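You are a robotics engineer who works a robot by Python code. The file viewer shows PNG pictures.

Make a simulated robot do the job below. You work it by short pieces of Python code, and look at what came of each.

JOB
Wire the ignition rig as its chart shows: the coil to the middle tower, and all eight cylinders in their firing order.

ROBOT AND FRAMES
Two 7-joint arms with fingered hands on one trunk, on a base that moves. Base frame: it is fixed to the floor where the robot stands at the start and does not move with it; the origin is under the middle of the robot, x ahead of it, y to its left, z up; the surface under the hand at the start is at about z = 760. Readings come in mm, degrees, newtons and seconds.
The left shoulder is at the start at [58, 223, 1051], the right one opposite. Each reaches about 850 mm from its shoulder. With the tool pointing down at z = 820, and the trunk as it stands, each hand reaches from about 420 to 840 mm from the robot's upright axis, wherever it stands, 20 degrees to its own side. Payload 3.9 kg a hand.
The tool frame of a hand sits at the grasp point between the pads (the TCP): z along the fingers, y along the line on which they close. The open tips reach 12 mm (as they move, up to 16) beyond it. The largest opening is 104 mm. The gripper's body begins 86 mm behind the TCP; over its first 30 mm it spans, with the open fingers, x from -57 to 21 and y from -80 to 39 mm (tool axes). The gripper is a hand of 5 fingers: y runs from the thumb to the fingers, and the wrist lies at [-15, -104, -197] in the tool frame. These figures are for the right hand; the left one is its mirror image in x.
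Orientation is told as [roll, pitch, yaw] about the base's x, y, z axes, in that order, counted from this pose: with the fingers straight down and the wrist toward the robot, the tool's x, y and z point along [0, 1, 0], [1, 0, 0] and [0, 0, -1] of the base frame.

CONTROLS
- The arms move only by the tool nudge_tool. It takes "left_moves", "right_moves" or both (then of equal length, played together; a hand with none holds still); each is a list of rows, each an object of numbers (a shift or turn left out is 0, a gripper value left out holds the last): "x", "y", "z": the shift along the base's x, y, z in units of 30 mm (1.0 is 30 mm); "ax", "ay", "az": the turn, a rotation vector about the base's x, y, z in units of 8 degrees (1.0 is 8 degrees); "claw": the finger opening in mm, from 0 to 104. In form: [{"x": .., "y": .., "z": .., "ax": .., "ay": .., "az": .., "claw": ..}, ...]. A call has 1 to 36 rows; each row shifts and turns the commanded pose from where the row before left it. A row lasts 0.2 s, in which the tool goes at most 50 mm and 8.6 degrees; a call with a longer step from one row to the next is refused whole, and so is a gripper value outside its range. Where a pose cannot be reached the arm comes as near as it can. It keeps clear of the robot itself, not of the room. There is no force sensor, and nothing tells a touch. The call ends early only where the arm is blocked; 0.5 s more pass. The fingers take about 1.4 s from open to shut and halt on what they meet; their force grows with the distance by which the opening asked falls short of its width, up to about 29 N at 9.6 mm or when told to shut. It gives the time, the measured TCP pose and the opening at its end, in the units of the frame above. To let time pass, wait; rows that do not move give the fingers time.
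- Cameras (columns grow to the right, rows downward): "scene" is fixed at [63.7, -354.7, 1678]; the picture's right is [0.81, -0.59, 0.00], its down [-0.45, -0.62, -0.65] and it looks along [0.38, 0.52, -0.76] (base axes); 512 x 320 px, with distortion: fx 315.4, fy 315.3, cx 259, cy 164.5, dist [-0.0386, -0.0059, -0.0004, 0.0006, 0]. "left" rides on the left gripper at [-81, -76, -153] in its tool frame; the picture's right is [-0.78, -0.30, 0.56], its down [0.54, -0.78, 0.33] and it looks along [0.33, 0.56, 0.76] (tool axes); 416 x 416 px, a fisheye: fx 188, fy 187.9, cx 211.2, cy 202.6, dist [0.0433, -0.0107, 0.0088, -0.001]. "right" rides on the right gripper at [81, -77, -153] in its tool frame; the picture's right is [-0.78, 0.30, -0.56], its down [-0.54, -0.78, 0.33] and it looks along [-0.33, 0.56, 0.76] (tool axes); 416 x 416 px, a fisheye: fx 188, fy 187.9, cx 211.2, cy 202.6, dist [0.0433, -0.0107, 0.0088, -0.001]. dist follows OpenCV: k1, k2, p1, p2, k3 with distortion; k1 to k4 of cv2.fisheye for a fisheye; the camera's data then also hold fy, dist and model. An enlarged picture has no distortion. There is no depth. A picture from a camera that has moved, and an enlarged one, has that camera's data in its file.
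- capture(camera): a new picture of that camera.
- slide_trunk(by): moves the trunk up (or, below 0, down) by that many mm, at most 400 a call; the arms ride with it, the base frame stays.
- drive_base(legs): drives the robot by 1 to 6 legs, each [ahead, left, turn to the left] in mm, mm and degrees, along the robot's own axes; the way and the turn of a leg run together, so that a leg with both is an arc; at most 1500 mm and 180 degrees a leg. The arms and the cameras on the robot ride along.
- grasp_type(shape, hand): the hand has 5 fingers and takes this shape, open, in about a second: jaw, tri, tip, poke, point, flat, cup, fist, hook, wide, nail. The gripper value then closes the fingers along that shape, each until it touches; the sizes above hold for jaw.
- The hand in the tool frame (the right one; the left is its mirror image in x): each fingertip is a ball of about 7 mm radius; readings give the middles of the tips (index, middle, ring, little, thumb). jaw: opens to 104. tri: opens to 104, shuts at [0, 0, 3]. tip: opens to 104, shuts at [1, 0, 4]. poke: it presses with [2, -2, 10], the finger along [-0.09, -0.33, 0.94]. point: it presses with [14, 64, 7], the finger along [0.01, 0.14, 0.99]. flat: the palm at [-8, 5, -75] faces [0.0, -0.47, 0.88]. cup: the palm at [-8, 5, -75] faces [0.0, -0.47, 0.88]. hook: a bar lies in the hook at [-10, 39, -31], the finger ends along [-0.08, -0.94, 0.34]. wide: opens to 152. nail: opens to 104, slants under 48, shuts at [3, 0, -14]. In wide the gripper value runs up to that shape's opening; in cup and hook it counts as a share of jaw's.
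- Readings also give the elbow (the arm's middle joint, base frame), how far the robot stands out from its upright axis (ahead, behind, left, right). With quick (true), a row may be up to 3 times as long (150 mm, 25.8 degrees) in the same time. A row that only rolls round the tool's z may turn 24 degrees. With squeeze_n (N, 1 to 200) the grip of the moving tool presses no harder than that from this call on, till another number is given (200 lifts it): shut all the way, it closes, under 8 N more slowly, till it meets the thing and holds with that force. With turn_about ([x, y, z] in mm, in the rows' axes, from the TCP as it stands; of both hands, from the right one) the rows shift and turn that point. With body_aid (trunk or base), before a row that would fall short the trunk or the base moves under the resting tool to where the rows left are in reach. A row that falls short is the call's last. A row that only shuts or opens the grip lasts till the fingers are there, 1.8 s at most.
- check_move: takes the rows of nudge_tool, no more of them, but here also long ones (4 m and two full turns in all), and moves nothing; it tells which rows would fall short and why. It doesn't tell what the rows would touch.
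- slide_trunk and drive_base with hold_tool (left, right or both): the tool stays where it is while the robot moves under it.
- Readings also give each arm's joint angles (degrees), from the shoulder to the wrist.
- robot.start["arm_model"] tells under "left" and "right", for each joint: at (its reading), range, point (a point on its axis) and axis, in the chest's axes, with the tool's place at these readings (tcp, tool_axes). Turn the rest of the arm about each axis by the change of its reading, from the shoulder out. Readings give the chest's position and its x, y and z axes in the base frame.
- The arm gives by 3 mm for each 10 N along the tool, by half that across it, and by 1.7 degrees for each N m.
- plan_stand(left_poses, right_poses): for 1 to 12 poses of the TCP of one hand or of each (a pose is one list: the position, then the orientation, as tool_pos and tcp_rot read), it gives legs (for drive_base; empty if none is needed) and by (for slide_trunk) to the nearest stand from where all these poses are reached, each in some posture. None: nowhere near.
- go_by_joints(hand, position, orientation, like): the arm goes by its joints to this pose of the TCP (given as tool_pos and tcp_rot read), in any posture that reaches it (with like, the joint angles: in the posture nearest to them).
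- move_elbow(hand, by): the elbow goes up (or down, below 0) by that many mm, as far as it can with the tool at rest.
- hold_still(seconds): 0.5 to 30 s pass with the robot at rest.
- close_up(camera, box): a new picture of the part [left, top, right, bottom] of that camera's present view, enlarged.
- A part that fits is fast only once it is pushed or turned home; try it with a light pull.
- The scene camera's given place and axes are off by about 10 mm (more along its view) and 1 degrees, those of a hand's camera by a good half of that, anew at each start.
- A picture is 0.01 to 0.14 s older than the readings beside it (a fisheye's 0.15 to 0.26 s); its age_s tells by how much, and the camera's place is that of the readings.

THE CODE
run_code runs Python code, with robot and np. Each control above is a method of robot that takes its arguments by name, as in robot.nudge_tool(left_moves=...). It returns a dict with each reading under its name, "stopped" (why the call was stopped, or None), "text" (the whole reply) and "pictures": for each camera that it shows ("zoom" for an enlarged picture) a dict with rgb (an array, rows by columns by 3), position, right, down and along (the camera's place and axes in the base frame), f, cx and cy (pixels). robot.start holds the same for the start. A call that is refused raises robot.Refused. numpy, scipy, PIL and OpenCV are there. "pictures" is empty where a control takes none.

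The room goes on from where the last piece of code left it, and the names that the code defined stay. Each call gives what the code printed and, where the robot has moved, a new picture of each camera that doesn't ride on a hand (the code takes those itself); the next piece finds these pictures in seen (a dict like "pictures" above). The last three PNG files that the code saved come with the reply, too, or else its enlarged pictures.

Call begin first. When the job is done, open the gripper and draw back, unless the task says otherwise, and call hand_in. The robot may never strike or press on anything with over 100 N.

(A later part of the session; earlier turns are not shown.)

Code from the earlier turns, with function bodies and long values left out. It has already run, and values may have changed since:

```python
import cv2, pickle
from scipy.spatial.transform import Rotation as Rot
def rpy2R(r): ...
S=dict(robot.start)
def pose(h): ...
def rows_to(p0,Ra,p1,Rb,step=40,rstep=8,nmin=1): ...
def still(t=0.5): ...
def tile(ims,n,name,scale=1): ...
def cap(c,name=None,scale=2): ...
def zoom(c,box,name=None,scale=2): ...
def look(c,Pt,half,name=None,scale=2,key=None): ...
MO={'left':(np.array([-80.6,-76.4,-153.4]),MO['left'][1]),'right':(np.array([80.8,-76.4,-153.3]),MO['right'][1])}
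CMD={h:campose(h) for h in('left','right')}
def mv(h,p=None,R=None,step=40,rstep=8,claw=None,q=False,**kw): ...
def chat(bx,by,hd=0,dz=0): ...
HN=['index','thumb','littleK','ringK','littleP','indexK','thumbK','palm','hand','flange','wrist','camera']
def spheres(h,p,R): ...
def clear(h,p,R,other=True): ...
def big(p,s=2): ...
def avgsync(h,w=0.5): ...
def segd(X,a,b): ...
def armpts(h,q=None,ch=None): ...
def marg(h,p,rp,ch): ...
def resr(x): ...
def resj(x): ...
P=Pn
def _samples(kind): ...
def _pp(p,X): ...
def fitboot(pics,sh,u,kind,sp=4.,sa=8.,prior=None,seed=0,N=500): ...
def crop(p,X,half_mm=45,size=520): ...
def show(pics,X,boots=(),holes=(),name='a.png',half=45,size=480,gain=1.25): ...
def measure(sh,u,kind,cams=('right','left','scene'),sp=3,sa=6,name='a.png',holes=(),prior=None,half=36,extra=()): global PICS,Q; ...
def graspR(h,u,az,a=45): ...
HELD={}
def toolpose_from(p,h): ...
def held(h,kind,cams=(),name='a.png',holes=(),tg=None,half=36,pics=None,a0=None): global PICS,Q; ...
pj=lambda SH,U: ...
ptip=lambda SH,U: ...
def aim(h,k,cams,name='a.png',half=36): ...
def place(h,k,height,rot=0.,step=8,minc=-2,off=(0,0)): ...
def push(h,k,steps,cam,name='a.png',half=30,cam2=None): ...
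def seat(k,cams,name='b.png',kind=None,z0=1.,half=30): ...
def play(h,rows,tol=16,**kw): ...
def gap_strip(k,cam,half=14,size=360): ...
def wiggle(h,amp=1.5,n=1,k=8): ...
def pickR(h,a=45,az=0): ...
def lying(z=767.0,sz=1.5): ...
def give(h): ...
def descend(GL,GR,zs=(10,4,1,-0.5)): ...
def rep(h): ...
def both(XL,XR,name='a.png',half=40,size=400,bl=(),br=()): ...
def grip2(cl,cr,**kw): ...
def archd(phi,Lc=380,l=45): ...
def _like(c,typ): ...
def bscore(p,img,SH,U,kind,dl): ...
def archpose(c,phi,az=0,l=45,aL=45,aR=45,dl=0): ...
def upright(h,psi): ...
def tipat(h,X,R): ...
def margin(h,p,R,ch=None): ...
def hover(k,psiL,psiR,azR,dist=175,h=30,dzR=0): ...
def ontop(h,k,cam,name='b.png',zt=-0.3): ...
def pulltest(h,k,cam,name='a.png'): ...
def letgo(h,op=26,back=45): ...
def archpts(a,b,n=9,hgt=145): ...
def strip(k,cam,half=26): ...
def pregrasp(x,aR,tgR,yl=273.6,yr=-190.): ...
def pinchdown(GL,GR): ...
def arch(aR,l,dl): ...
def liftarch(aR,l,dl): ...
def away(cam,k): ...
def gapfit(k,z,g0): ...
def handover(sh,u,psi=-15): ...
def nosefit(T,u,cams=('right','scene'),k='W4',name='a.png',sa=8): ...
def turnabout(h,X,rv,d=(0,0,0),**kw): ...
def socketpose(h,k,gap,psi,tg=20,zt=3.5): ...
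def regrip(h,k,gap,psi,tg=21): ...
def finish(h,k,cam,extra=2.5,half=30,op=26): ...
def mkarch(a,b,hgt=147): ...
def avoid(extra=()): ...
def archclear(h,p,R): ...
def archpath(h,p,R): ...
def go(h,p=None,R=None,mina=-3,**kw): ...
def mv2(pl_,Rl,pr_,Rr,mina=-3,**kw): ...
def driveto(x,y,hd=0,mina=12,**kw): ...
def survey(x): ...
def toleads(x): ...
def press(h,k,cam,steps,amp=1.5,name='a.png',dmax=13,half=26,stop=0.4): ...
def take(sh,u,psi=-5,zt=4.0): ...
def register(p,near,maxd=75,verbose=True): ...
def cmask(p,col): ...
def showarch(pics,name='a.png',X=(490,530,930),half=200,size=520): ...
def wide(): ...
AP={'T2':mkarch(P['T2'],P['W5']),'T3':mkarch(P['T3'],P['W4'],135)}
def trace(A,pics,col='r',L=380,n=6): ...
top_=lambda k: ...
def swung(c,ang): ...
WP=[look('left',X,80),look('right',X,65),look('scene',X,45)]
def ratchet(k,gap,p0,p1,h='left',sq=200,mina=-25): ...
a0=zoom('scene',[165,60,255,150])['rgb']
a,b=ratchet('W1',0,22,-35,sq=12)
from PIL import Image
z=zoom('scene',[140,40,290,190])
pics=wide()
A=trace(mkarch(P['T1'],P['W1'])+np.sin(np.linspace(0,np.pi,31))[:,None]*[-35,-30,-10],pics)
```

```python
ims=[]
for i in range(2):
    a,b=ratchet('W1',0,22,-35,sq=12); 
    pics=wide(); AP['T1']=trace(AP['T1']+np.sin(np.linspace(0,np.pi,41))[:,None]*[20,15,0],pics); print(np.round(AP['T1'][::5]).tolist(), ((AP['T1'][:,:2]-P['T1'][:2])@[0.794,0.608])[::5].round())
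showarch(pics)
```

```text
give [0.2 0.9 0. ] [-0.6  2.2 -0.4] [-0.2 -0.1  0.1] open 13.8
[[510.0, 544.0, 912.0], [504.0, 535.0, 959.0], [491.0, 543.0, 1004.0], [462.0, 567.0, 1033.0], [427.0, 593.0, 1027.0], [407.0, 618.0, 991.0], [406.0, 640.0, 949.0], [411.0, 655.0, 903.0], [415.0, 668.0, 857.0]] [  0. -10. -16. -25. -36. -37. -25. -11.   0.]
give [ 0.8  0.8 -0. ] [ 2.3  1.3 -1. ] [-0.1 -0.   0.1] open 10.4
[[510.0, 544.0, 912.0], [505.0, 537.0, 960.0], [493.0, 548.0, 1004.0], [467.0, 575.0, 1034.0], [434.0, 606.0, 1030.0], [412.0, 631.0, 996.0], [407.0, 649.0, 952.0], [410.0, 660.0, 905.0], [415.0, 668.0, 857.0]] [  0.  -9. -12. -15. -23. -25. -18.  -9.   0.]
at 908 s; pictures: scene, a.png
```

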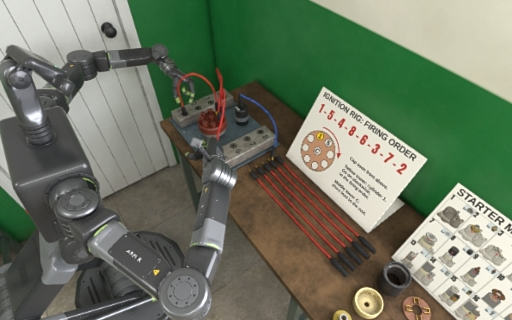

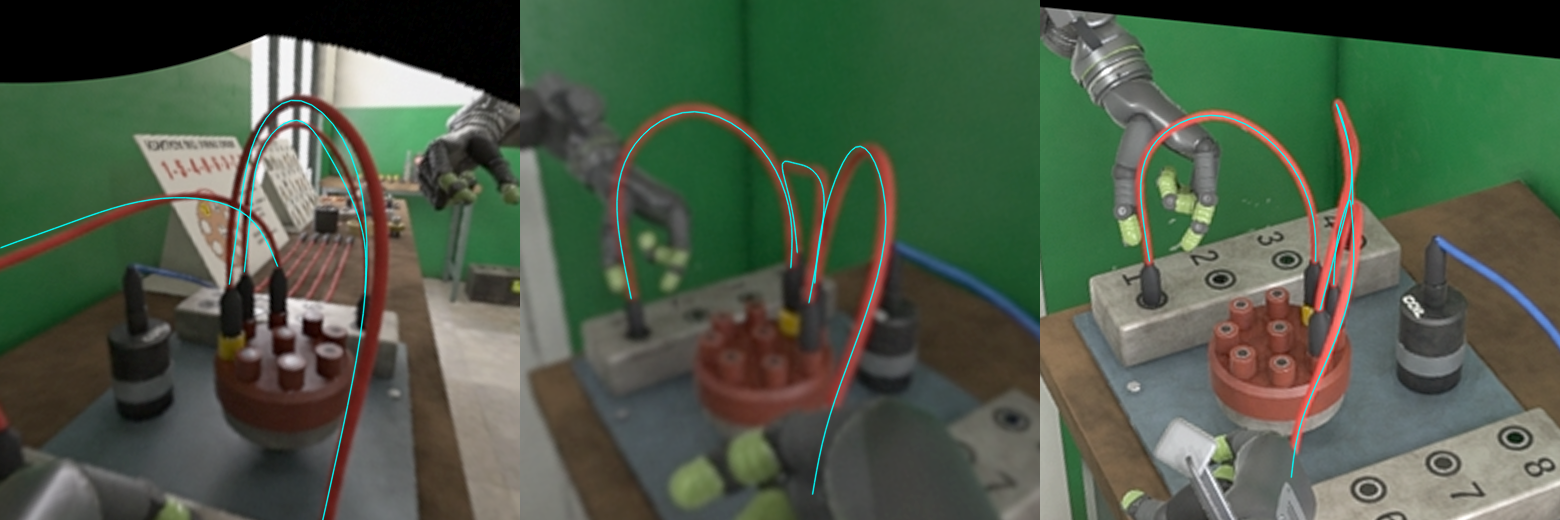

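```python
def scan(k,h='left',gap=0,ths=range(-110,41,10)):
    for th in ths:
        psi=th+90 if h=='left' else th-90
        out=[]
        for g in (gap,gap+30):
            p,R=socketpose(h,k,g,psi,19); out.append([c for c in archclear(h,p,R) if not c[2].startswith('boot')][0])
        p,R=socketpose(h,k,gap,psi,19)
        print(k,h,th,out,[c for c in archclear(h,p,R) if c[2].startswith('boot')][0],clear(h,p,R,other=False)[0])
for i in range(2):
    a,b=ratchet('W1',0,22,-35,sq=12); 
    pics=wide(); AP['T1']=trace(AP['T1']+np.sin(np.linspace(0,np.pi,41))[:,None]*[12,9,0],pics); print(np.round(AP['T1'][::5]).tolist(), ((AP['T1'][:,:2]-P['T1'][:2])@[0.794,0.608])[::5].round())
showarch(pics)
scan('T8')
```

```text
give [ 0.7  1.7 -1.9] [1.4 0.9 0.5] [-0.2 -0.3  0.1] open 9.8
[[510.0, 544.0, 912.0], [506.0, 539.0, 961.0], [493.0, 553.0, 1005.0], [469.0, 582.0, 1034.0], [435.0, 613.0, 1030.0], [409.0, 635.0, 997.0], [401.0, 649.0, 951.0], [406.0, 660.0, 904.0], [415.0, 668.0, 857.0]] [  0.  -6.  -8. -10. -17. -25. -23. -12.   0.]
give [1.2 1.1 0.3] [ 0.7 -0.1  0.5] [-0.2  0.3  0.2] open 9.4
[[510.0, 544.0, 912.0], [506.0, 539.0, 961.0], [494.0, 554.0, 1004.0], [473.0, 588.0, 1031.0], [442.0, 622.0, 1029.0], [414.0, 645.0, 998.0], [403.0, 658.0, 953.0], [406.0, 665.0, 905.0], [415.0, 668.0, 857.0]] [  0.  -7.  -6.  -3.  -7. -15. -16.  -9.   0.]
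T8 left -110 [(5, 'camera', 'T1'), (9, 'index', 'T1')] (2, 'index', 'bootT1') (9, 'index', 'cap')
T8 left -100 [(5, 'camera', 'T1'), (10, 'flange', 'T1')] (5, 'index', 'bootT1') (9, 'index', 'cap')
T8 left -90 [(-11, 'flange', 'T1'), (-7, 'flange', 'T1')] (7, 'index', 'bootT1') (9, 'index', 'cap')
T8 left -80 [(-29, 'flange', 'T1'), (-20, 'flange', 'T1')] (10, 'index', 'bootT1') (9, 'index', 'cap')
T8 left -70 [(-30, 'flange', 'T1'), (-20, 'hand', 'T1')] (13, 'index', 'bootT1') (9, 'index', 'cap')
T8 left -60 [(-14, 'hand', 'T1'), (-27, 'hand', 'T1')] (16, 'index', 'bootT1') (9, 'thumb', 'cap')
T8 left -50 [(-9, 'hand', 'T1'), (-18, 'hand', 'T1')] (18, 'index', 'bootT1') (9, 'thumb', 'cap')
T8 left -40 [(4, 'hand', 'T1'), (-4, 'hand', 'T1')] (18, 'thumb', 'bootT1') (9, 'thumb', 'cap')
T8 left -30 [(19, 'hand', 'T1'), (12, 'palm', 'T1')] (15, 'thumb', 'bootT1') (9, 'thumb', 'cap')
T8 left -20 [(26, 'thumb', 'T1'), (18, 'thumb', 'T1')] (13, 'thumb', 'bootT1') (9, 'thumb', 'cap')
T8 left -10 [(24, 'thumb', 'T1'), (15, 'thumb', 'T1')] (10, 'thumb', 'bootT1') (9, 'thumb', 'cap')
T8 left 0 [(22, 'thumb', 'T1'), (13, 'thumb', 'T1')] (7, 'thumb', 'bootT1') (9, 'thumb', 'cap')
T8 left 10 [(20, 'thumb', 'T1'), (10, 'thumb', 'T1')] (5, 'thumb', 'bootT1') (6, 'littleK', 'cap')
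T8 left 20 [(14, 'camera', 'T2'), (8, 'thumb', 'T1')] (2, 'thumb', 'bootT1') (4, 'littleK', 'cap')
T8 left 30 [(-8, 'wrist', 'T2'), (5, 'wrist', 'T2')] (1, 'thumb', 'bootT1') (4, 'littleK', 'cap')
T8 left 40 [(-35, 'wrist', 'T2'), (-16, 'wrist', 'T2')] (0, 'thumb', 'bootT1') (4, 'littleK', 'cap')
at 934 s; pictures: scene, a.png
```

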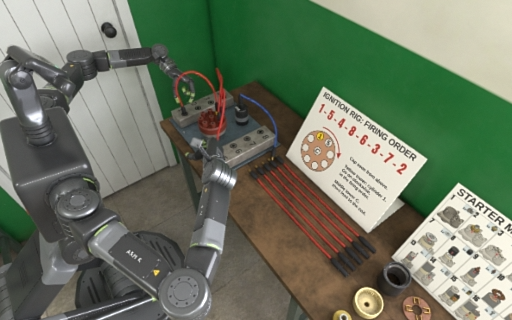

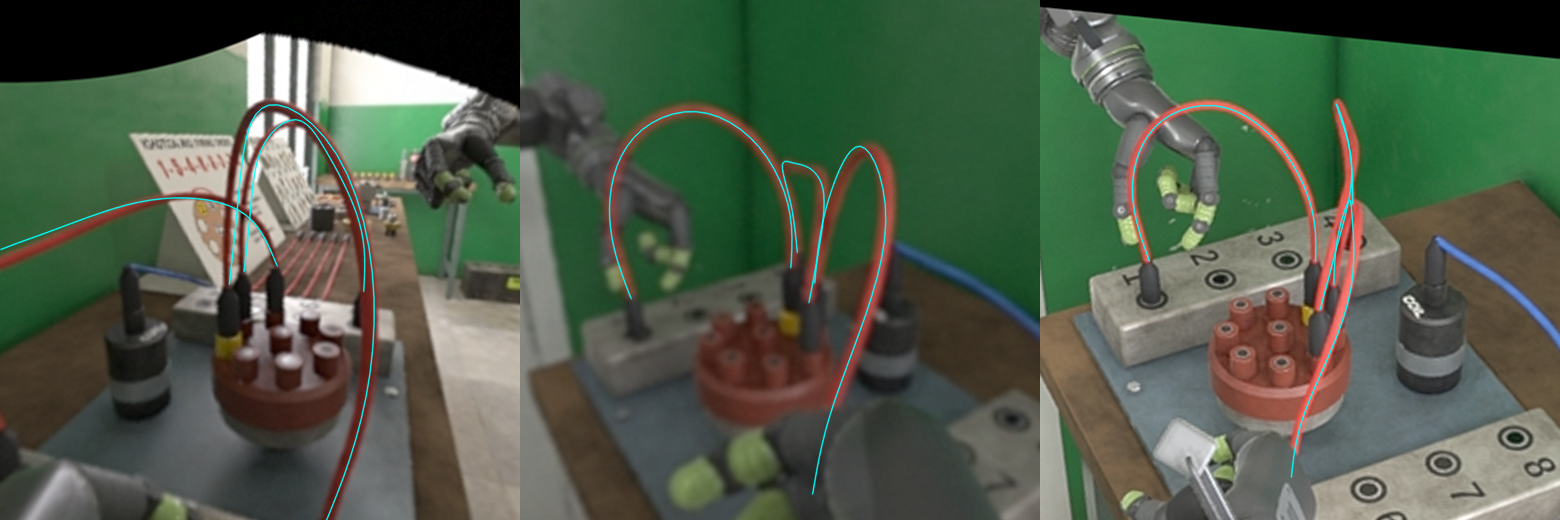

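```python
z=look('left',P['W1']+[0,0,18],35); z=register(z,P['W1'],maxd=140); print('W1 gap',gapfit('W1',z,0)[0]-P['W1'])
Image.fromarray(np.hstack([strip('W1','left',34),strip('W1','scene',34),strip('W1','right',34)])).save('a.png')
def rpose(Xsh,psi,a=25,tg=-13):
    R=rpy2R([90-a,0,psi]); return np.array(Xsh,float)+[0,0,tg]-2.5*R[:,2],R
pL,RL=socketpose('left','T8',14,68,19)
for b in [(-120,250),(-60,250),(-120,300),(-60,300),(-160,250),(-100,200)]:
    print(b,'L',[margin('left',*socketpose('left','T8',14,ps,19),chat(*b)) for ps in(55,68,80,90,100)],end=' R ')
    for az in(-135,-150):
        for ps in(-30,-10,15):
            X=P['T8']+[175*np.cos(np.radians(az)),175*np.sin(np.radians(az)),40]
            print(margin('right',*rpose(X,ps),chat(*b)),end=' ')
    print()
for az in(-125,-135,-150,-160):
    for ps in(-30,-10,15):
        X=P['T8']+[175*np.cos(np.radians(az)),175*np.sin(np.radians(az)),40]; p,R=rpose(X,ps)
        Xs,r=spheres('left',pL,RL); Y,s=spheres('right',p,R); d=(np.linalg.norm(Xs[:,None]-Y[None],axis=2)-r[:,None]-s[None]).min()
        cpos=p+R@MO['right'][0]; v=R.T@(P['T8']+[0,0,10]-cpos); 
        print(az,ps,p.round(),archclear('right',p,R)[0],clear('right',p,R,other=False)[0],'hands',round(d),'cam',cpos.round(),'el',round(np.degrees(np.arctan2(cpos[2]-880,np.linalg.norm(cpos[:2]-P['T8'][:2])))))
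```

```text
W1 gap [-0.4  0.3  1.7]
(-120, 250) L [30, 29, 16, 6, -14] R 10 -48 31 7 -35 22 
(-60, 250) L [17, 16, 11, 0, -27] R 9 -51 21 2 -16 13 
(-120, 300) L [28, 22, 9, 0, -28] R 6 -42 37 11 -58 27 
(-60, 300) L [15, 15, 3, -20, -63] R 11 -77 26 7 -52 18 
(-160, 250) L [39, 33, 19, 10, 1] R 8 -31 38 10 -35 30 
(-100, 200) L [29, 27, 22, 11, 1] R 6 -28 23 0 -4 15 
-125 -30 [386. 421. 899.] (14, 'indexK', 'T2') (48, 'littleK', 'bankR') hands 73 cam [ 267.  369. 1037.] el 28
-125 -10 [387. 421. 899.] (-5, 'indexK', 'T2') (47, 'littleK', 'bankR') hands 106 cam [ 293.  331. 1037.] el 27
-125 15 [388. 421. 899.] (-4, 'palm', 'T2') (47, 'littleK', 'bankR') hands 105 cam [ 341.  300. 1037.] el 27
-135 -30 [363. 441. 899.] (33, 'indexK', 'T2') (55, 'littleP', 'bankR') hands 62 cam [ 244.  388. 1037.] el 27
-135 -10 [363. 441. 899.] (18, 'indexK', 'T2') (49, 'littleK', 'bankR') hands 90 cam [ 270.  351. 1037.] el 27
-135 15 [364. 441. 899.] (-7, 'palm', 'T2') (47, 'littleK', 'bankR') hands 94 cam [ 318.  320. 1037.] el 28
-150 -30 [335. 477. 899.] (71, 'indexK', 'T2') (70, 'littleP', 'bankR') hands 47 cam [ 216.  425. 1037.] el 27
-150 -10 [336. 477. 899.] (52, 'palm', 'T2') (57, 'littleP', 'bankR') hands 64 cam [ 242.  387. 1037.] el 27
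-150 15 [336. 477. 899.] (20, 'palm', 'T2') (52, 'littleP', 'bankR') hands 69 cam [ 290.  356. 1037.] el 28
-160 -30 [322. 505. 899.] (97, 'indexK', 'T2') (77, 'index', 'cap') hands 38 cam [ 203.  452. 1037.] el 27
-160 -10 [323. 505. 899.] (72, 'palm', 'T2') (69, 'littleP', 'bankR') hands 47 cam [ 229.  415. 1037.] el 28
-160 15 [324. 505. 899.] (45, 'palm', 'T2') (62, 'littleP', 'cap') hands 56 cam [ 277.  384. 1037.] el 29
at 934 s; pictures: a.png
```

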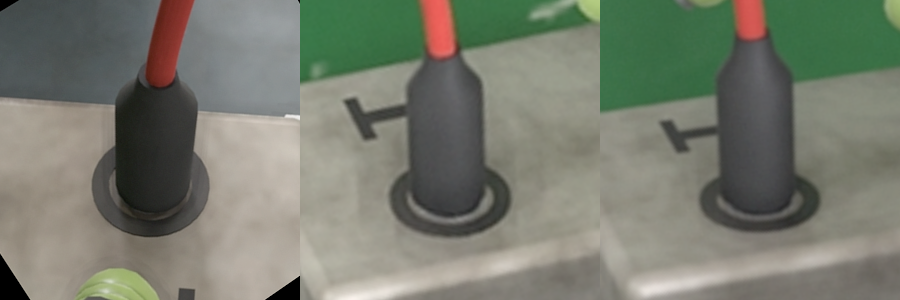

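```python
def gaps(k,cams):
    for c in cams:
        z=register(look(c,P[k]+[0,0,18],27 if c=='scene' else 35),P[k],maxd=140,verbose=False); r=gapfit(k,z,0); print(k,c,(r[0]-P[k]).round(1),round(r[2],1))
gaps('W1',['right','scene']); gaps('W4',['right','scene'])
s0=strip('W1','right',26)
regrip('left','W1',0,-5); 
press('left','W1','right',[4,4],amp=1.0,stop=-9); a=np.array(Image.open('a.png'))
g=give('left'); mv('left',CMD['left'][0]+[0,0,g[2]],step=3,q=True,tol=24); letgo('left',34); still(0.5)
gaps('W1',['right','scene']); Image.fromarray(np.hstack([s0,a,strip('W1','right',26)])).save('a.png')
```

```text
W1 right [-0.2  0.1  1. ] 21.4
W1 scene [-0.2  0.   1.4] 24.0
W4 right [-0.2 -0.1 -0.6] 13.2
W4 scene [-0.9  0.4 27.4] 2.7
left open 11.4 [[-2.8, 12.7, 3.6], [8.8, -2.6, -52.2], [-0.9, -13.8, 3.3]]
  cmd tip -31.0 give [0.2 1.1 3.1] gap 0.9 tilt [-0.3  0.4] 17.8 open 11.4
  cmd tip -35.0 give [1.6 1.5 6.8] gap 0.2 tilt [-1.8  0.2] 17.9 open 11.0
left open 34.5 [[0.7, 23.4, 4.1], [7.9, -4.4, -48.2], [0.5, -23.9, 3.6]]
W1 right [ 0.2 -0.1  0.2] 21.6
W1 scene [ 0.2 -0.1  0.6] 23.8
at 949 s; pictures: scene, a.png
```

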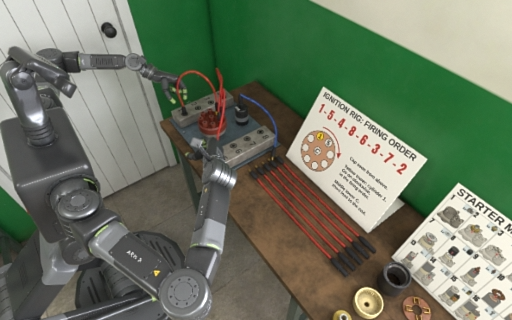

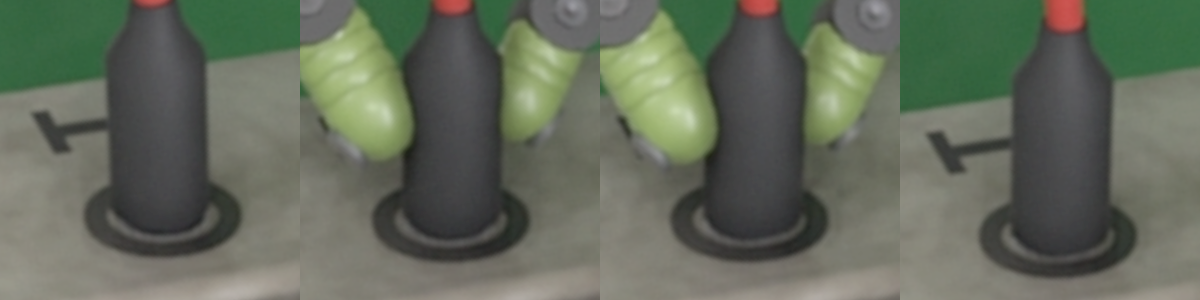

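```python
go('left',[390,750,930],step=25,q=True); go('left',[385,745,1110],rpy2R([-30,0,5]),step=35,q=True)
go('right',[300,250,1000],rpy2R([40,0,15]),step=35,q=True)
toleads(481)
GL,GR=pregrasp(481,25,-13)
print(GL,GR)
```

```text
base [-22.3, 32.0, -0.2] [ 468.7  317.5 1109.6] [ 467.6 -223.1 1019.3]
[480.8 272.1 768. ] [0.022, 1.0, 0.002] [36.3]
[ 481.7 -191.2  768.1] [-0.003, -1.0, 0.015] [31.3]
[476.3 253.1 768.3] [ 477.2 -204.2  767.8]
at 968 s; pictures: scene, a.png
```

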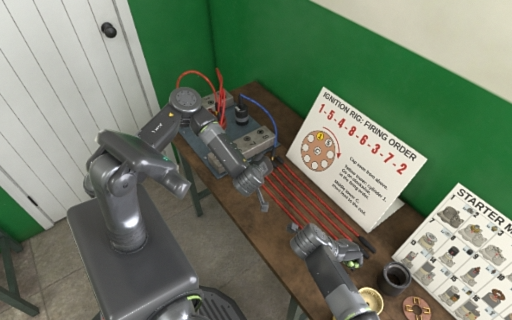

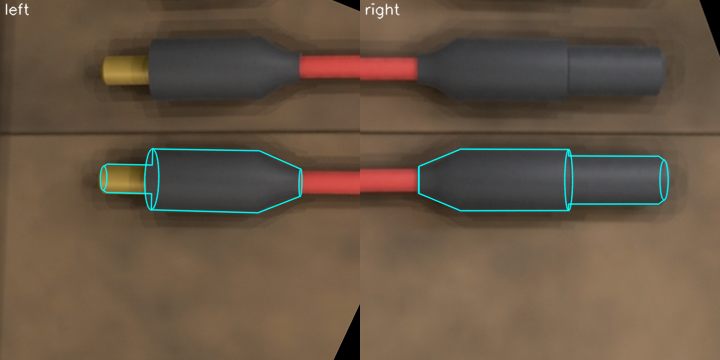

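```python
GL,GR=pinchdown(GL,GR)
```

```text
12 [-0.2  1.4  0.3] [ 1.2 -0.3  1.3] [0.5, 19.6, 3.8] [0.2, 19.1, 3.7]
6 [0.4 0.2 0.1] [0.2 0.2 0.7] [0.5, 19.6, 3.8] [0.2, 19.1, 3.7]
5 [ 2.   0.2 -0.3] [ 0.9 -0.8  1.3] [0.5, 19.6, 3.8] [0.2, 19.1, 3.7]
2.5 [ 2.1 -0.1 -0.6] [0.8 0.2 0.9] [0.5, 19.6, 3.8] [-0.9, 19.2, 4.1]
-1.5 [0.9 0.6 0.3] [2.4 0.6 3.2] [0.5, 19.6, 3.8] [-0.9, 19.2, 4.1]
at 975 s; pictures: scene, c.png
```

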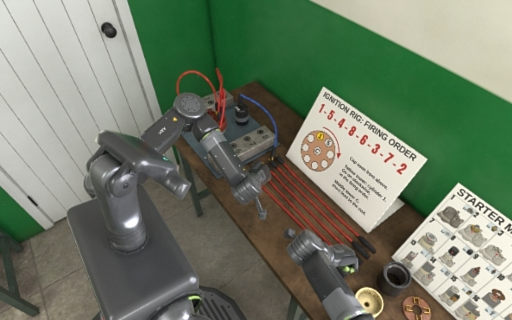

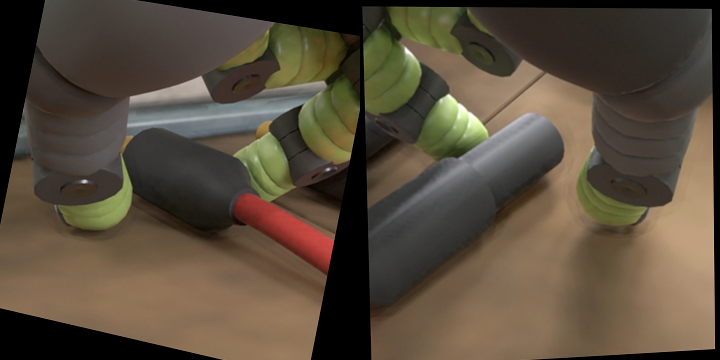

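```python
liftarch(25,77,32)
```

```text
open 12.5 7.4
left held a=45.8 side=-2.8 grip=21.2 axis pt [-0.5  1.4  2.6] sh [421.6 140.8 978.9] u [-0.046, 0.022, -0.999] [23.5, 35.4]
right held a=33.0 side=-2.5 grip=-18.0 axis pt [ 2.  -0.5  5. ] sh [420.  -39.9 989.9] u [-0.044, 0.105, -0.993] [37.1, 46.7]
11.5 5.8
at 985 s; pictures: scene, a.png
```

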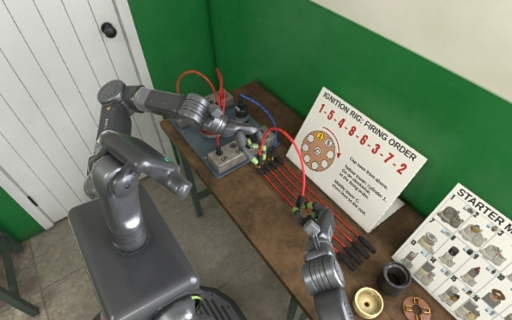

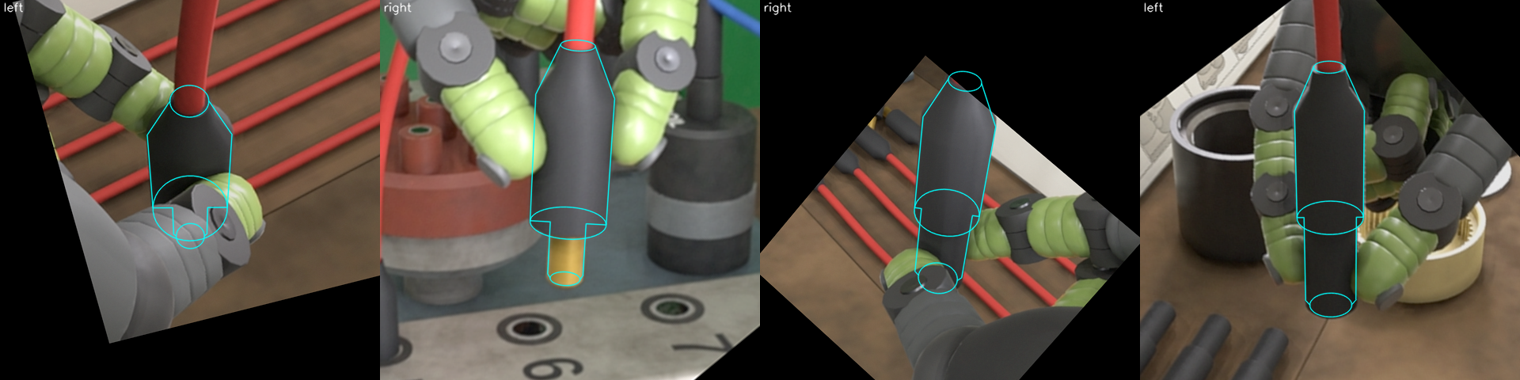

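```python
for i in range(3):
    still(1.0); print(S['left_opening'],S['right_opening'],S['right_fingertips'][0],S['right_fingertips'][4])
held('right','plug',['left','scene'],a0=30,half=34)
```

```text
11.5 5.8 [5.1, 11.1, 5.5] [2.6, -11.2, 3.2]
11.5 5.8 [5.1, 11.1, 5.5] [2.6, -11.2, 3.2]
11.9 5.8 [5.1, 11.1, 5.5] [2.6, -11.2, 3.2]
right held a=32.7 side=-2.7 grip=-18.1 axis pt [ 2.  -0.6  5. ] sh [420.  -39.9 990.1] u [-0.048, 0.1, -0.994] [35.7, 45.7, 30.7]
at 988 s; pictures: scene, a.png
```

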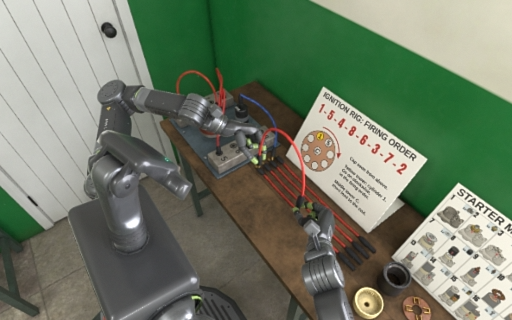

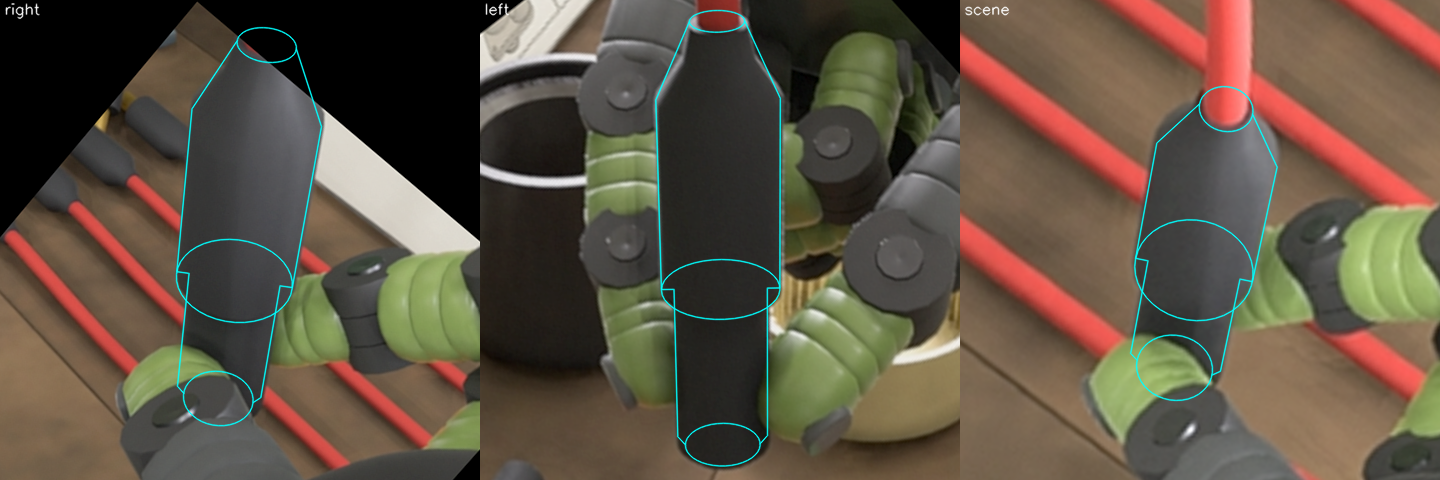

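```python
driveto(-125,32); driveto(-125,255)
rep('left');rep('right')
def pair(tipL,psiL,azR,psiR,dist=175,dz=0):
    RL=upright('left',psiL); RR=upright('right',psiR); pL=tipat('left',tipL,RL)
    topL=np.array(tipL,float)+[0,0,14+41.5]; topR=topL+[dist*np.cos(np.radians(azR)),dist*np.sin(np.radians(azR)),dz]
    pR=tipat('right',topR-[0,0,41.5+27],RR); return pL,RL,pR,RR
mv2(*pair([345,470,950],30,-95,10),step=20,rstep=5)
mv2(*pair([365,545,935],62,-105,12),step=20,rstep=5)
still(0.5); held('left','pin',['right'],a0=45,name='a.png',half=42); print(S['left_opening'],S['right_opening'])
```

```text
base [-124.6, 29.8, 0.2] [ 320.2  143.3 1002.9] [319.1 -43.  970.7]
base [-124.9, 258.9, -0.1] [ 320.8  366.8 1001.6] [318.7 180.7 971. ]
left held a=46.1 side=-3.2 grip=21.8 axis pt [-0.7  1.5  2.7] sh [366.8 547.1 950.1] u [0.0, -0.01, -1.0] [16.9, 34.1]
11.6 5.9
at 998 s; pictures: scene, a.png
```

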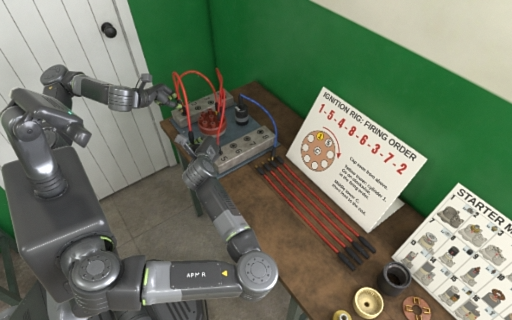

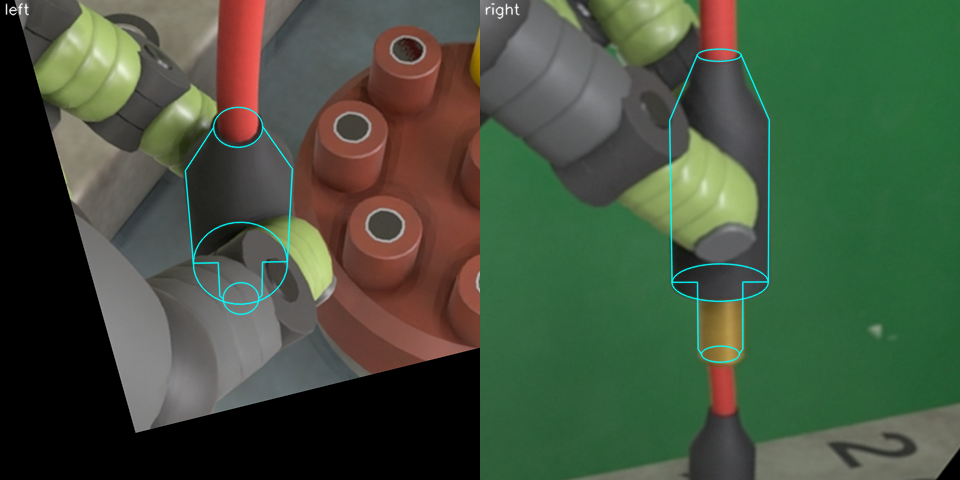

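```python
mv2(*pair([430,565,905],68,-128,12),step=15,rstep=5)
mv2(*pair(P['T8']+[-8,0,16],68,-150,12,dz=10),step=12,rstep=5,minc=5)
still(0.5); aim('left','T8',['right','scene'])
```

```text
reg right ['T6', 'T7', 'T8', 'C'] [-1.3  1.4 -0. ]
  reg scene ['T6', 'T7', 'T8', 'C'] [0.  0.1 0.1]
left held a=48.9 side=-1.5 grip=21.4 axis pt [-0.7  1.8  2.6] sh [479.1 567.  903.7] u [0.054, 0.015, -0.998] [15.4, 28.0, 27.8]
  tip-hole [-7.6  0.6 19.2] tilt [3.1 0.8]
at 1003 s; pictures: scene, a.png
```

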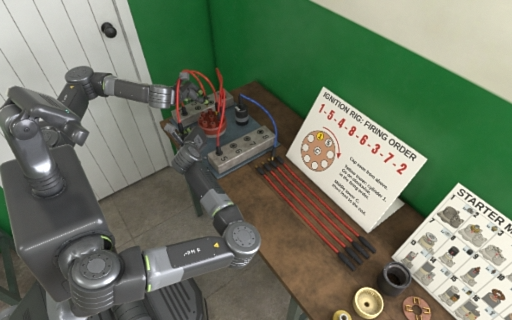

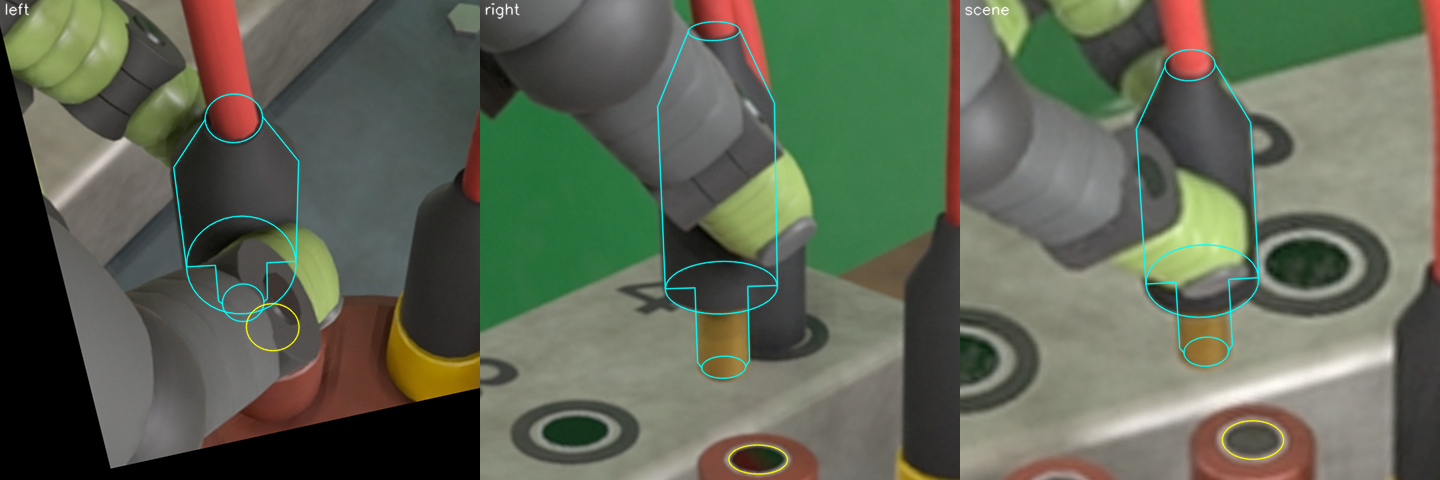

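```python
place('left','T8',5,rot=0.8); aim('left','T8',['right','scene'],half=26)
```

```text
reg right ['T6', 'T7', 'T8', 'C'] [-1.4  1.6  0. ]
  reg scene ['T6', 'T7', 'C'] [0.  0.1 0.2]
left held a=49.3 side=-1.9 grip=21.8 axis pt [-0.2  1.9  2.2] sh [488.2 565.4 887.3] u [0.019, -0.013, -1.0] [13.3, 31.0, 28.9]
  tip-hole [ 1.  -1.4  2.9] tilt [ 1.1 -0.8]
at 1008 s; pictures: scene, a.png
```

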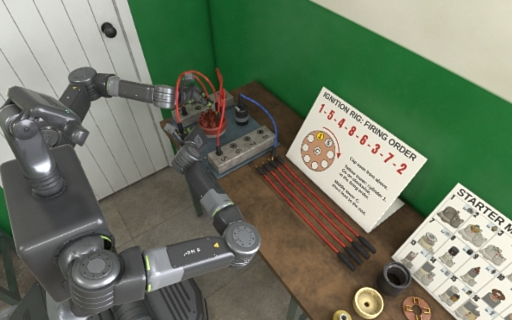

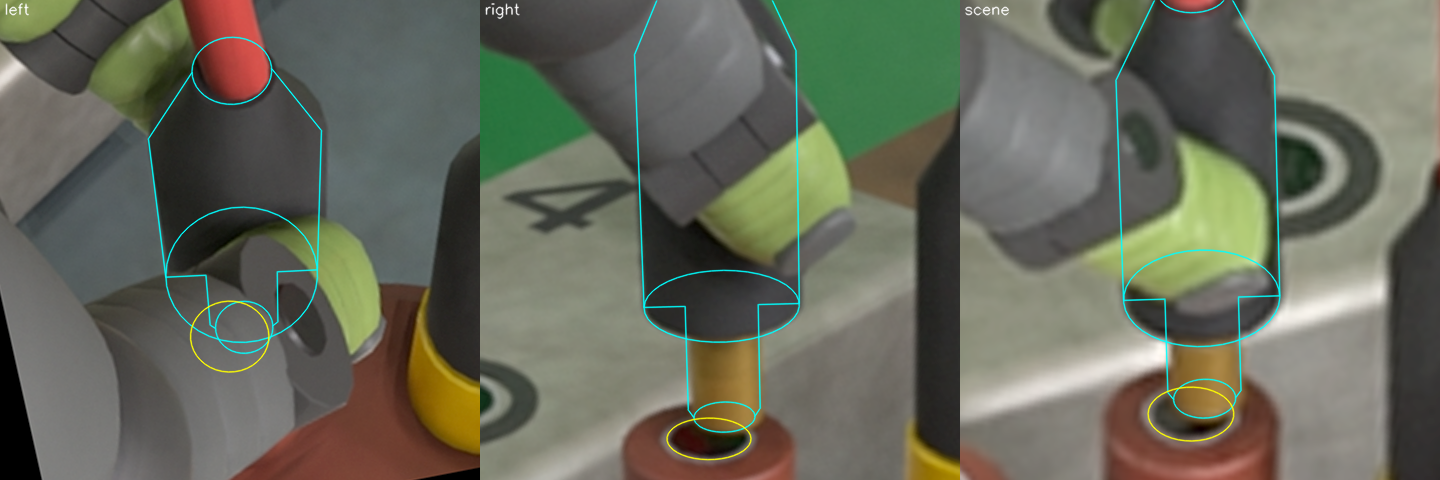

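```python
place('left','T8',3,off=0.7*away('right','T8')[:2]); press('left','T8','right',[0,5,3],amp=0,stop=-9)
```

```text
cmd tip 3.0 give [ 0.3 -0.7  1.6] gap 19.0 tilt [ 0.5 -0.5] 20.2 open 11.5
  cmd tip -2.0 give [ 0.8 -0.9  2.7] gap 15.2 tilt [0.5 0.2] 19.1 open 11.9
  cmd tip -5.0 give [-0.5 -1.9  4.7] gap 14.9 tilt [ 1.  -0.3] 18.1 open 11.0
at 1018 s; pictures: scene, a.png
```

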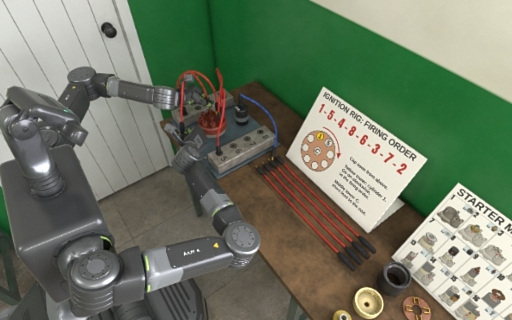

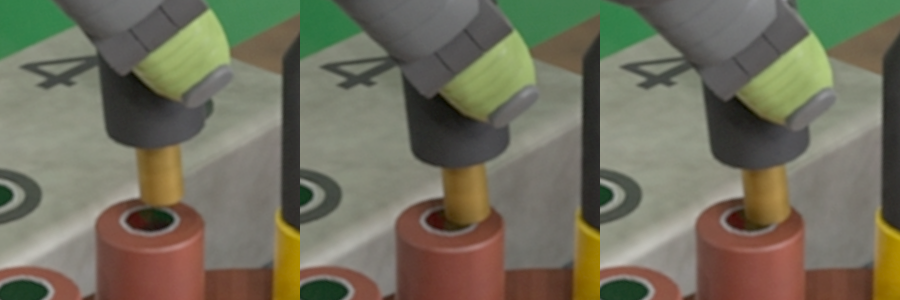

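```python
mv('left',CMD['left'][0]+[0,0,2.5],step=3,q=True,tol=24); still(0.5)
o1=ontop('left','T8','right','a.png'); o2=ontop('left','T8','scene','b.png')
```

```text
on top: offset [ 3.6 -0.8 -0.3] tilt [ 6.3 -3.4] [33.0]
on top: offset [ 3.5 -0.4 -0.3] tilt [ 5.8 -2.2] [29.0]
at 1023 s; pictures: scene, a.png, b.png
```

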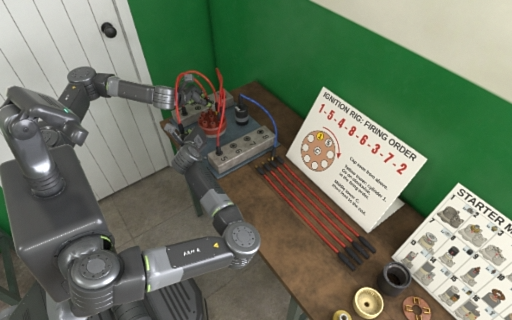

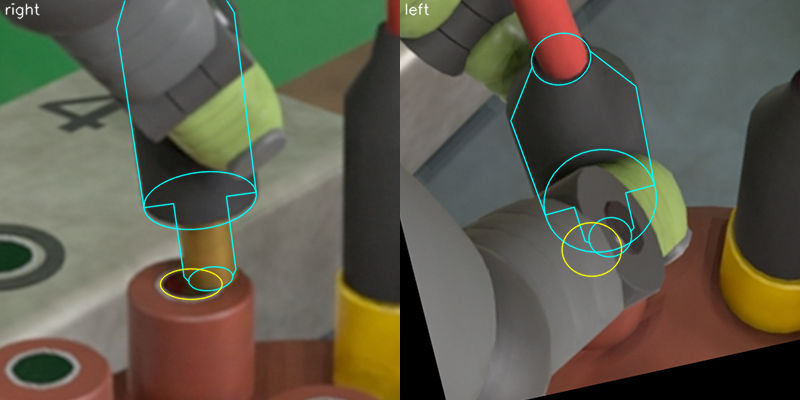

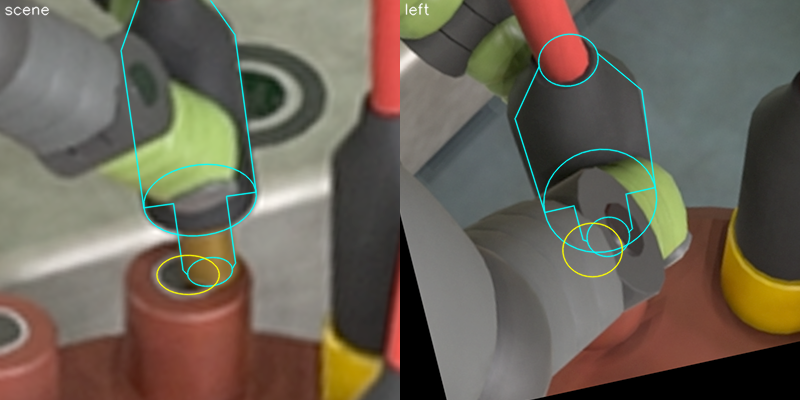

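```python
mv('left',CMD['left'][0]+[-1.5,0.3,5],step=3,q=True,tol=24); still(0.5)
aim('left','T8',['right','scene'],half=26)
place('left','T8',3,rot=1.0); aim('left','T8',['right','scene'],half=26)
```

```text
reg right ['T6', 'T7', 'T8', 'C'] [-1.4  1.5  0. ]
  reg scene ['T6', 'T7', 'T8', 'C'] [-0.1  0.  -0.1]
left held a=54.8 side=3.9 grip=23.4 axis pt [0.5 1.  1.6] sh [488.6 569.3 886.5] u [0.147, 0.046, -0.988] [15.2, 27.2, 21.6]
  tip-hole [3.2 3.4 2.2] tilt [8.5 2.6]
  reg right ['T6', 'T7', 'T8', 'C'] [-1.3  1.5  0.2]
  reg scene ['T6', 'T7', 'C'] [-0.1 -0.  -0.1]
left held a=56.0 side=1.8 grip=21.1 axis pt [0.3 1.  1.8] sh [487.2 565.6 887.8] u [0.002, -0.038, -0.999] [13.0, 29.0, 26.6]
  tip-hole [-0.3 -1.5  3.3] tilt [ 0.1 -2.2]
at 1031 s; pictures: scene, a.png
```

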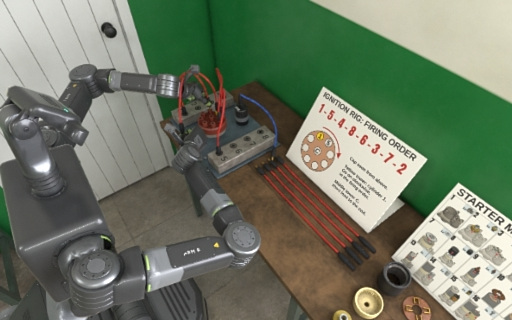

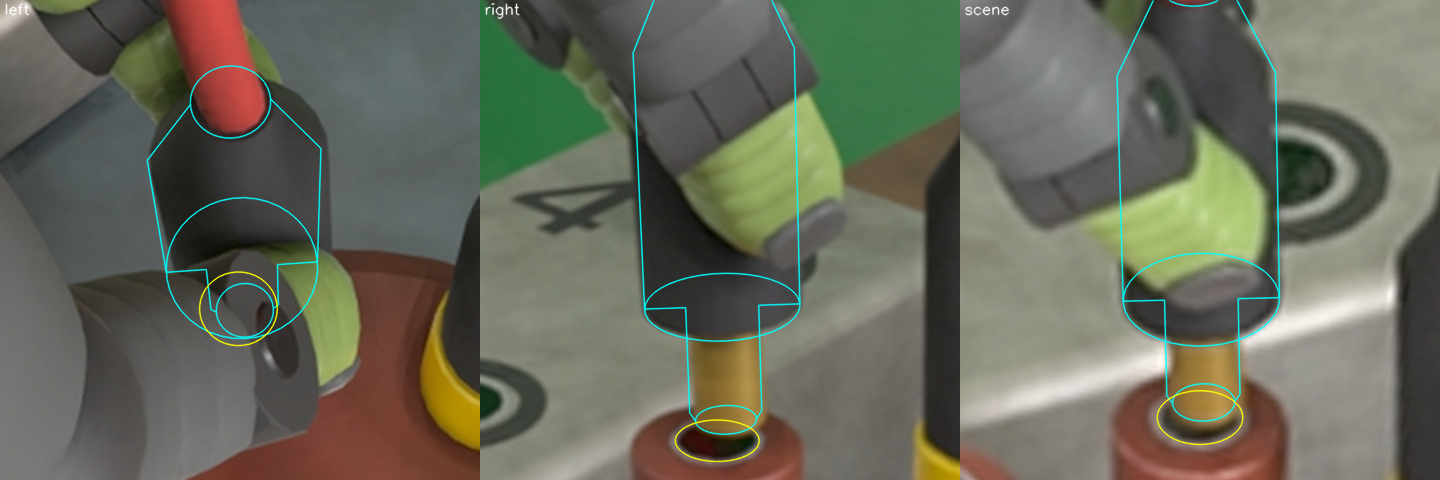

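```python
mv('left',CMD['left'][0]+[-0.6,1.0,0],step=3,q=True,tol=24); press('left','T8','right',[1.5,3,3],amp=0,stop=-9)
```

```text
cmd tip 1.8 give [-0.1 -0.8  1.9] gap 18.4 tilt [ 0.3 -0.3] 18.3 open 12.4
  cmd tip -1.2 give [0.7 0.1 3.2] gap 15.4 tilt [ 1.  -0.4] 18.1 open 12.4
  cmd tip -4.2 give [-0.5  0.2  3.2] gap 14.4 tilt [-0.1  0.1] 15.9 open 12.1
at 1039 s; pictures: scene, a.png
```

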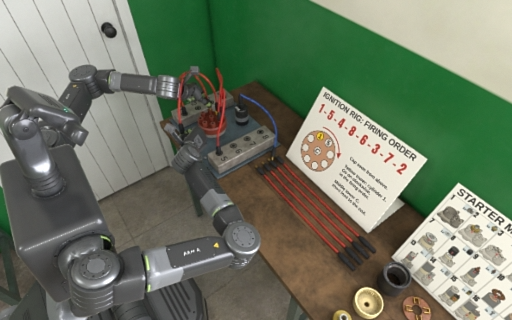

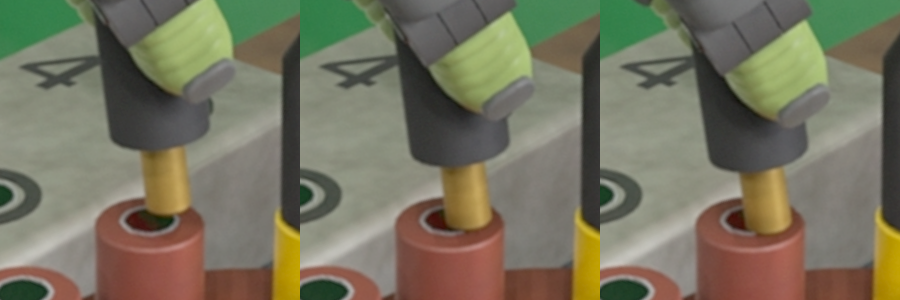

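```python
mv('left',CMD['left'][0]+[-2,0,9],step=3,q=True,tol=24); still(0.5)
aim('left','T8',['right','scene'],half=26,name='b.png')
pics=wide(); showarch(pics,X=(440,530,990),half=170)
```

```text
reg right ['T6', 'T7', 'T8', 'C'] [-1.4  1.6  0.1]
  reg scene ['T6', 'T7', 'C'] [-0.1  0.  -0. ]
left held a=59.6 side=-1.4 grip=22.0 axis pt [-0.3  1.1  2.2] sh [486.3 564.  890.2] u [0.04, -0.114, -0.993] [15.0, 27.5, 26.1]
  tip-hole [-0.6 -4.2  5.9] tilt [ 2.3 -6.6]
at 1049 s; pictures: scene, b.png, a.png
```

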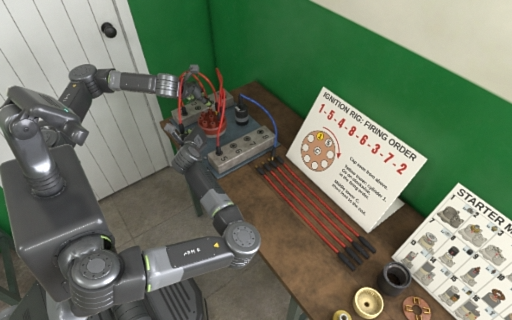

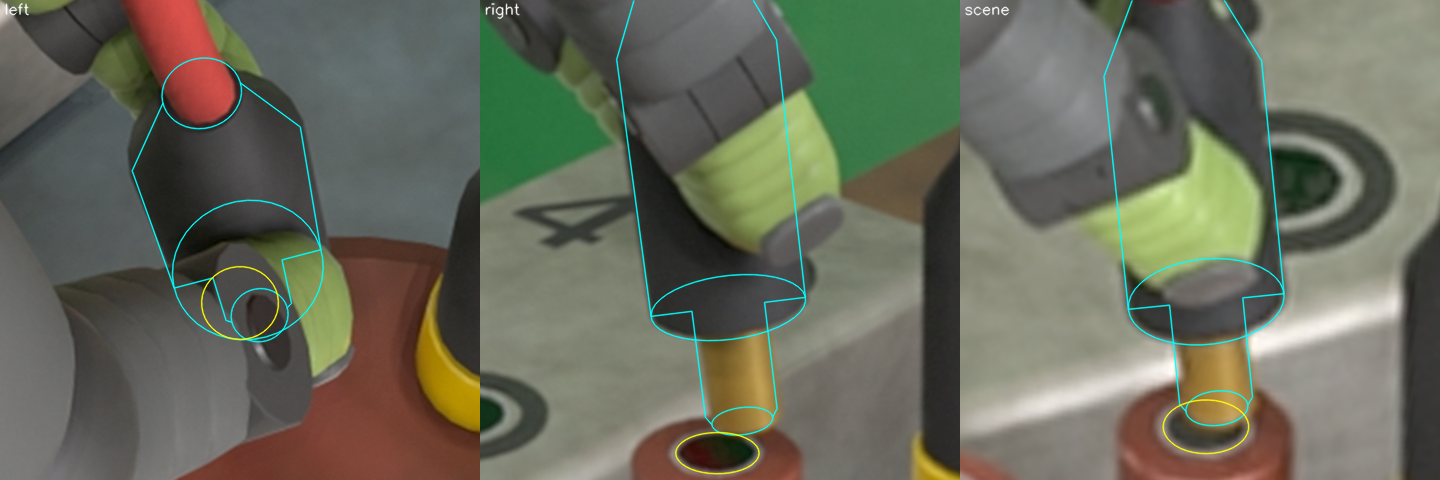

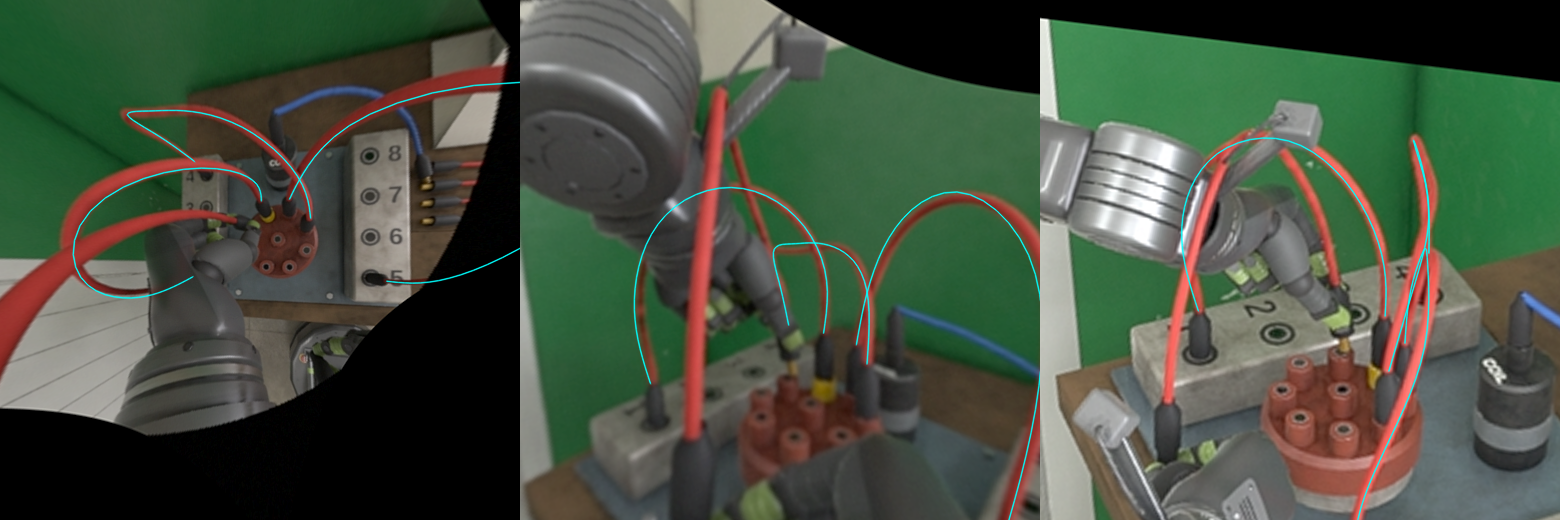

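```python
def boottop(h):
    t,R=CMD[h]; H=HELD[h]; return t+R@(H['st']-41.5*H['ut'])
held('right','plug',[],a0=33,name='b.png'); print(S['right_opening'])
a_,b_=boottop('left'),boottop('right'); print(a_,b_)
A0=mkarch(a_-[0,0,42],b_-[0,0,42])+np.sin(np.linspace(0,np.pi,31))[:,None]*[-15,25,0]
pics=wide(); A=trace(A0,pics); print(np.round(A[::4]).tolist())
for n,x,r in zip(HN,*spheres('left',*CMD['left'])): print(n,x.round(),r,'d',round(np.linalg.norm(A-x,axis=1).min()-r))
print(pics[0]['position'])
AP['tmp']=A; showarch(pics,X=(420,530,1020),half=130); del AP['tmp']
z=look('scene',[410,530,1050],27); Image.fromarray(cv2.resize(z['rgb'],None,fx=2,fy=2,interpolation=cv2.INTER_CUBIC)).save('b.png')
```

```text
right held a=38.7 side=-2.3 grip=-17.8 axis pt [ 1.5 -1.3  3.7] sh [326.4 474.3 911.6] u [-0.014, 0.108, -0.994] [37.1]
7.4
[484.6 568.8 931.4] [328.3 471.5 951.6]
[[485.0, 569.0, 931.0], [476.0, 573.0, 969.0], [466.0, 577.0, 1006.0], [449.0, 576.0, 1040.0], [425.0, 566.0, 1068.0], [401.0, 542.0, 1083.0], [378.0, 512.0, 1081.0], [357.0, 488.0, 1060.0], [341.0, 474.0, 1027.0], [332.0, 470.0, 990.0], [328.0, 471.0, 952.0]]
index [491. 581. 909.] 8.5 d 18
thumb [479. 552. 911.] 8.5 d 19
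littleK [438. 602. 913.] 8.0 d 52
ringK [455. 595. 915.] 8.0 d 35
littleP [437. 619. 922.] 10.0 d 59
indexK [473. 612. 946.] 12.0 d 29
thumbK [445. 542. 952.] 14.0 d 31
palm [433. 600. 966.] 36.0 d 14
hand [407. 580. 995.] 40.0 d 18
flange [ 378.  553. 1022.] 42.0 d 24
wrist [ 332.  528. 1072.] 62.0 d -17
camera [ 439.  516. 1089.] 28.0 d 19
[ 437.8  510.3 1091.3]
at 1054 s; pictures: a.png, b.png
```

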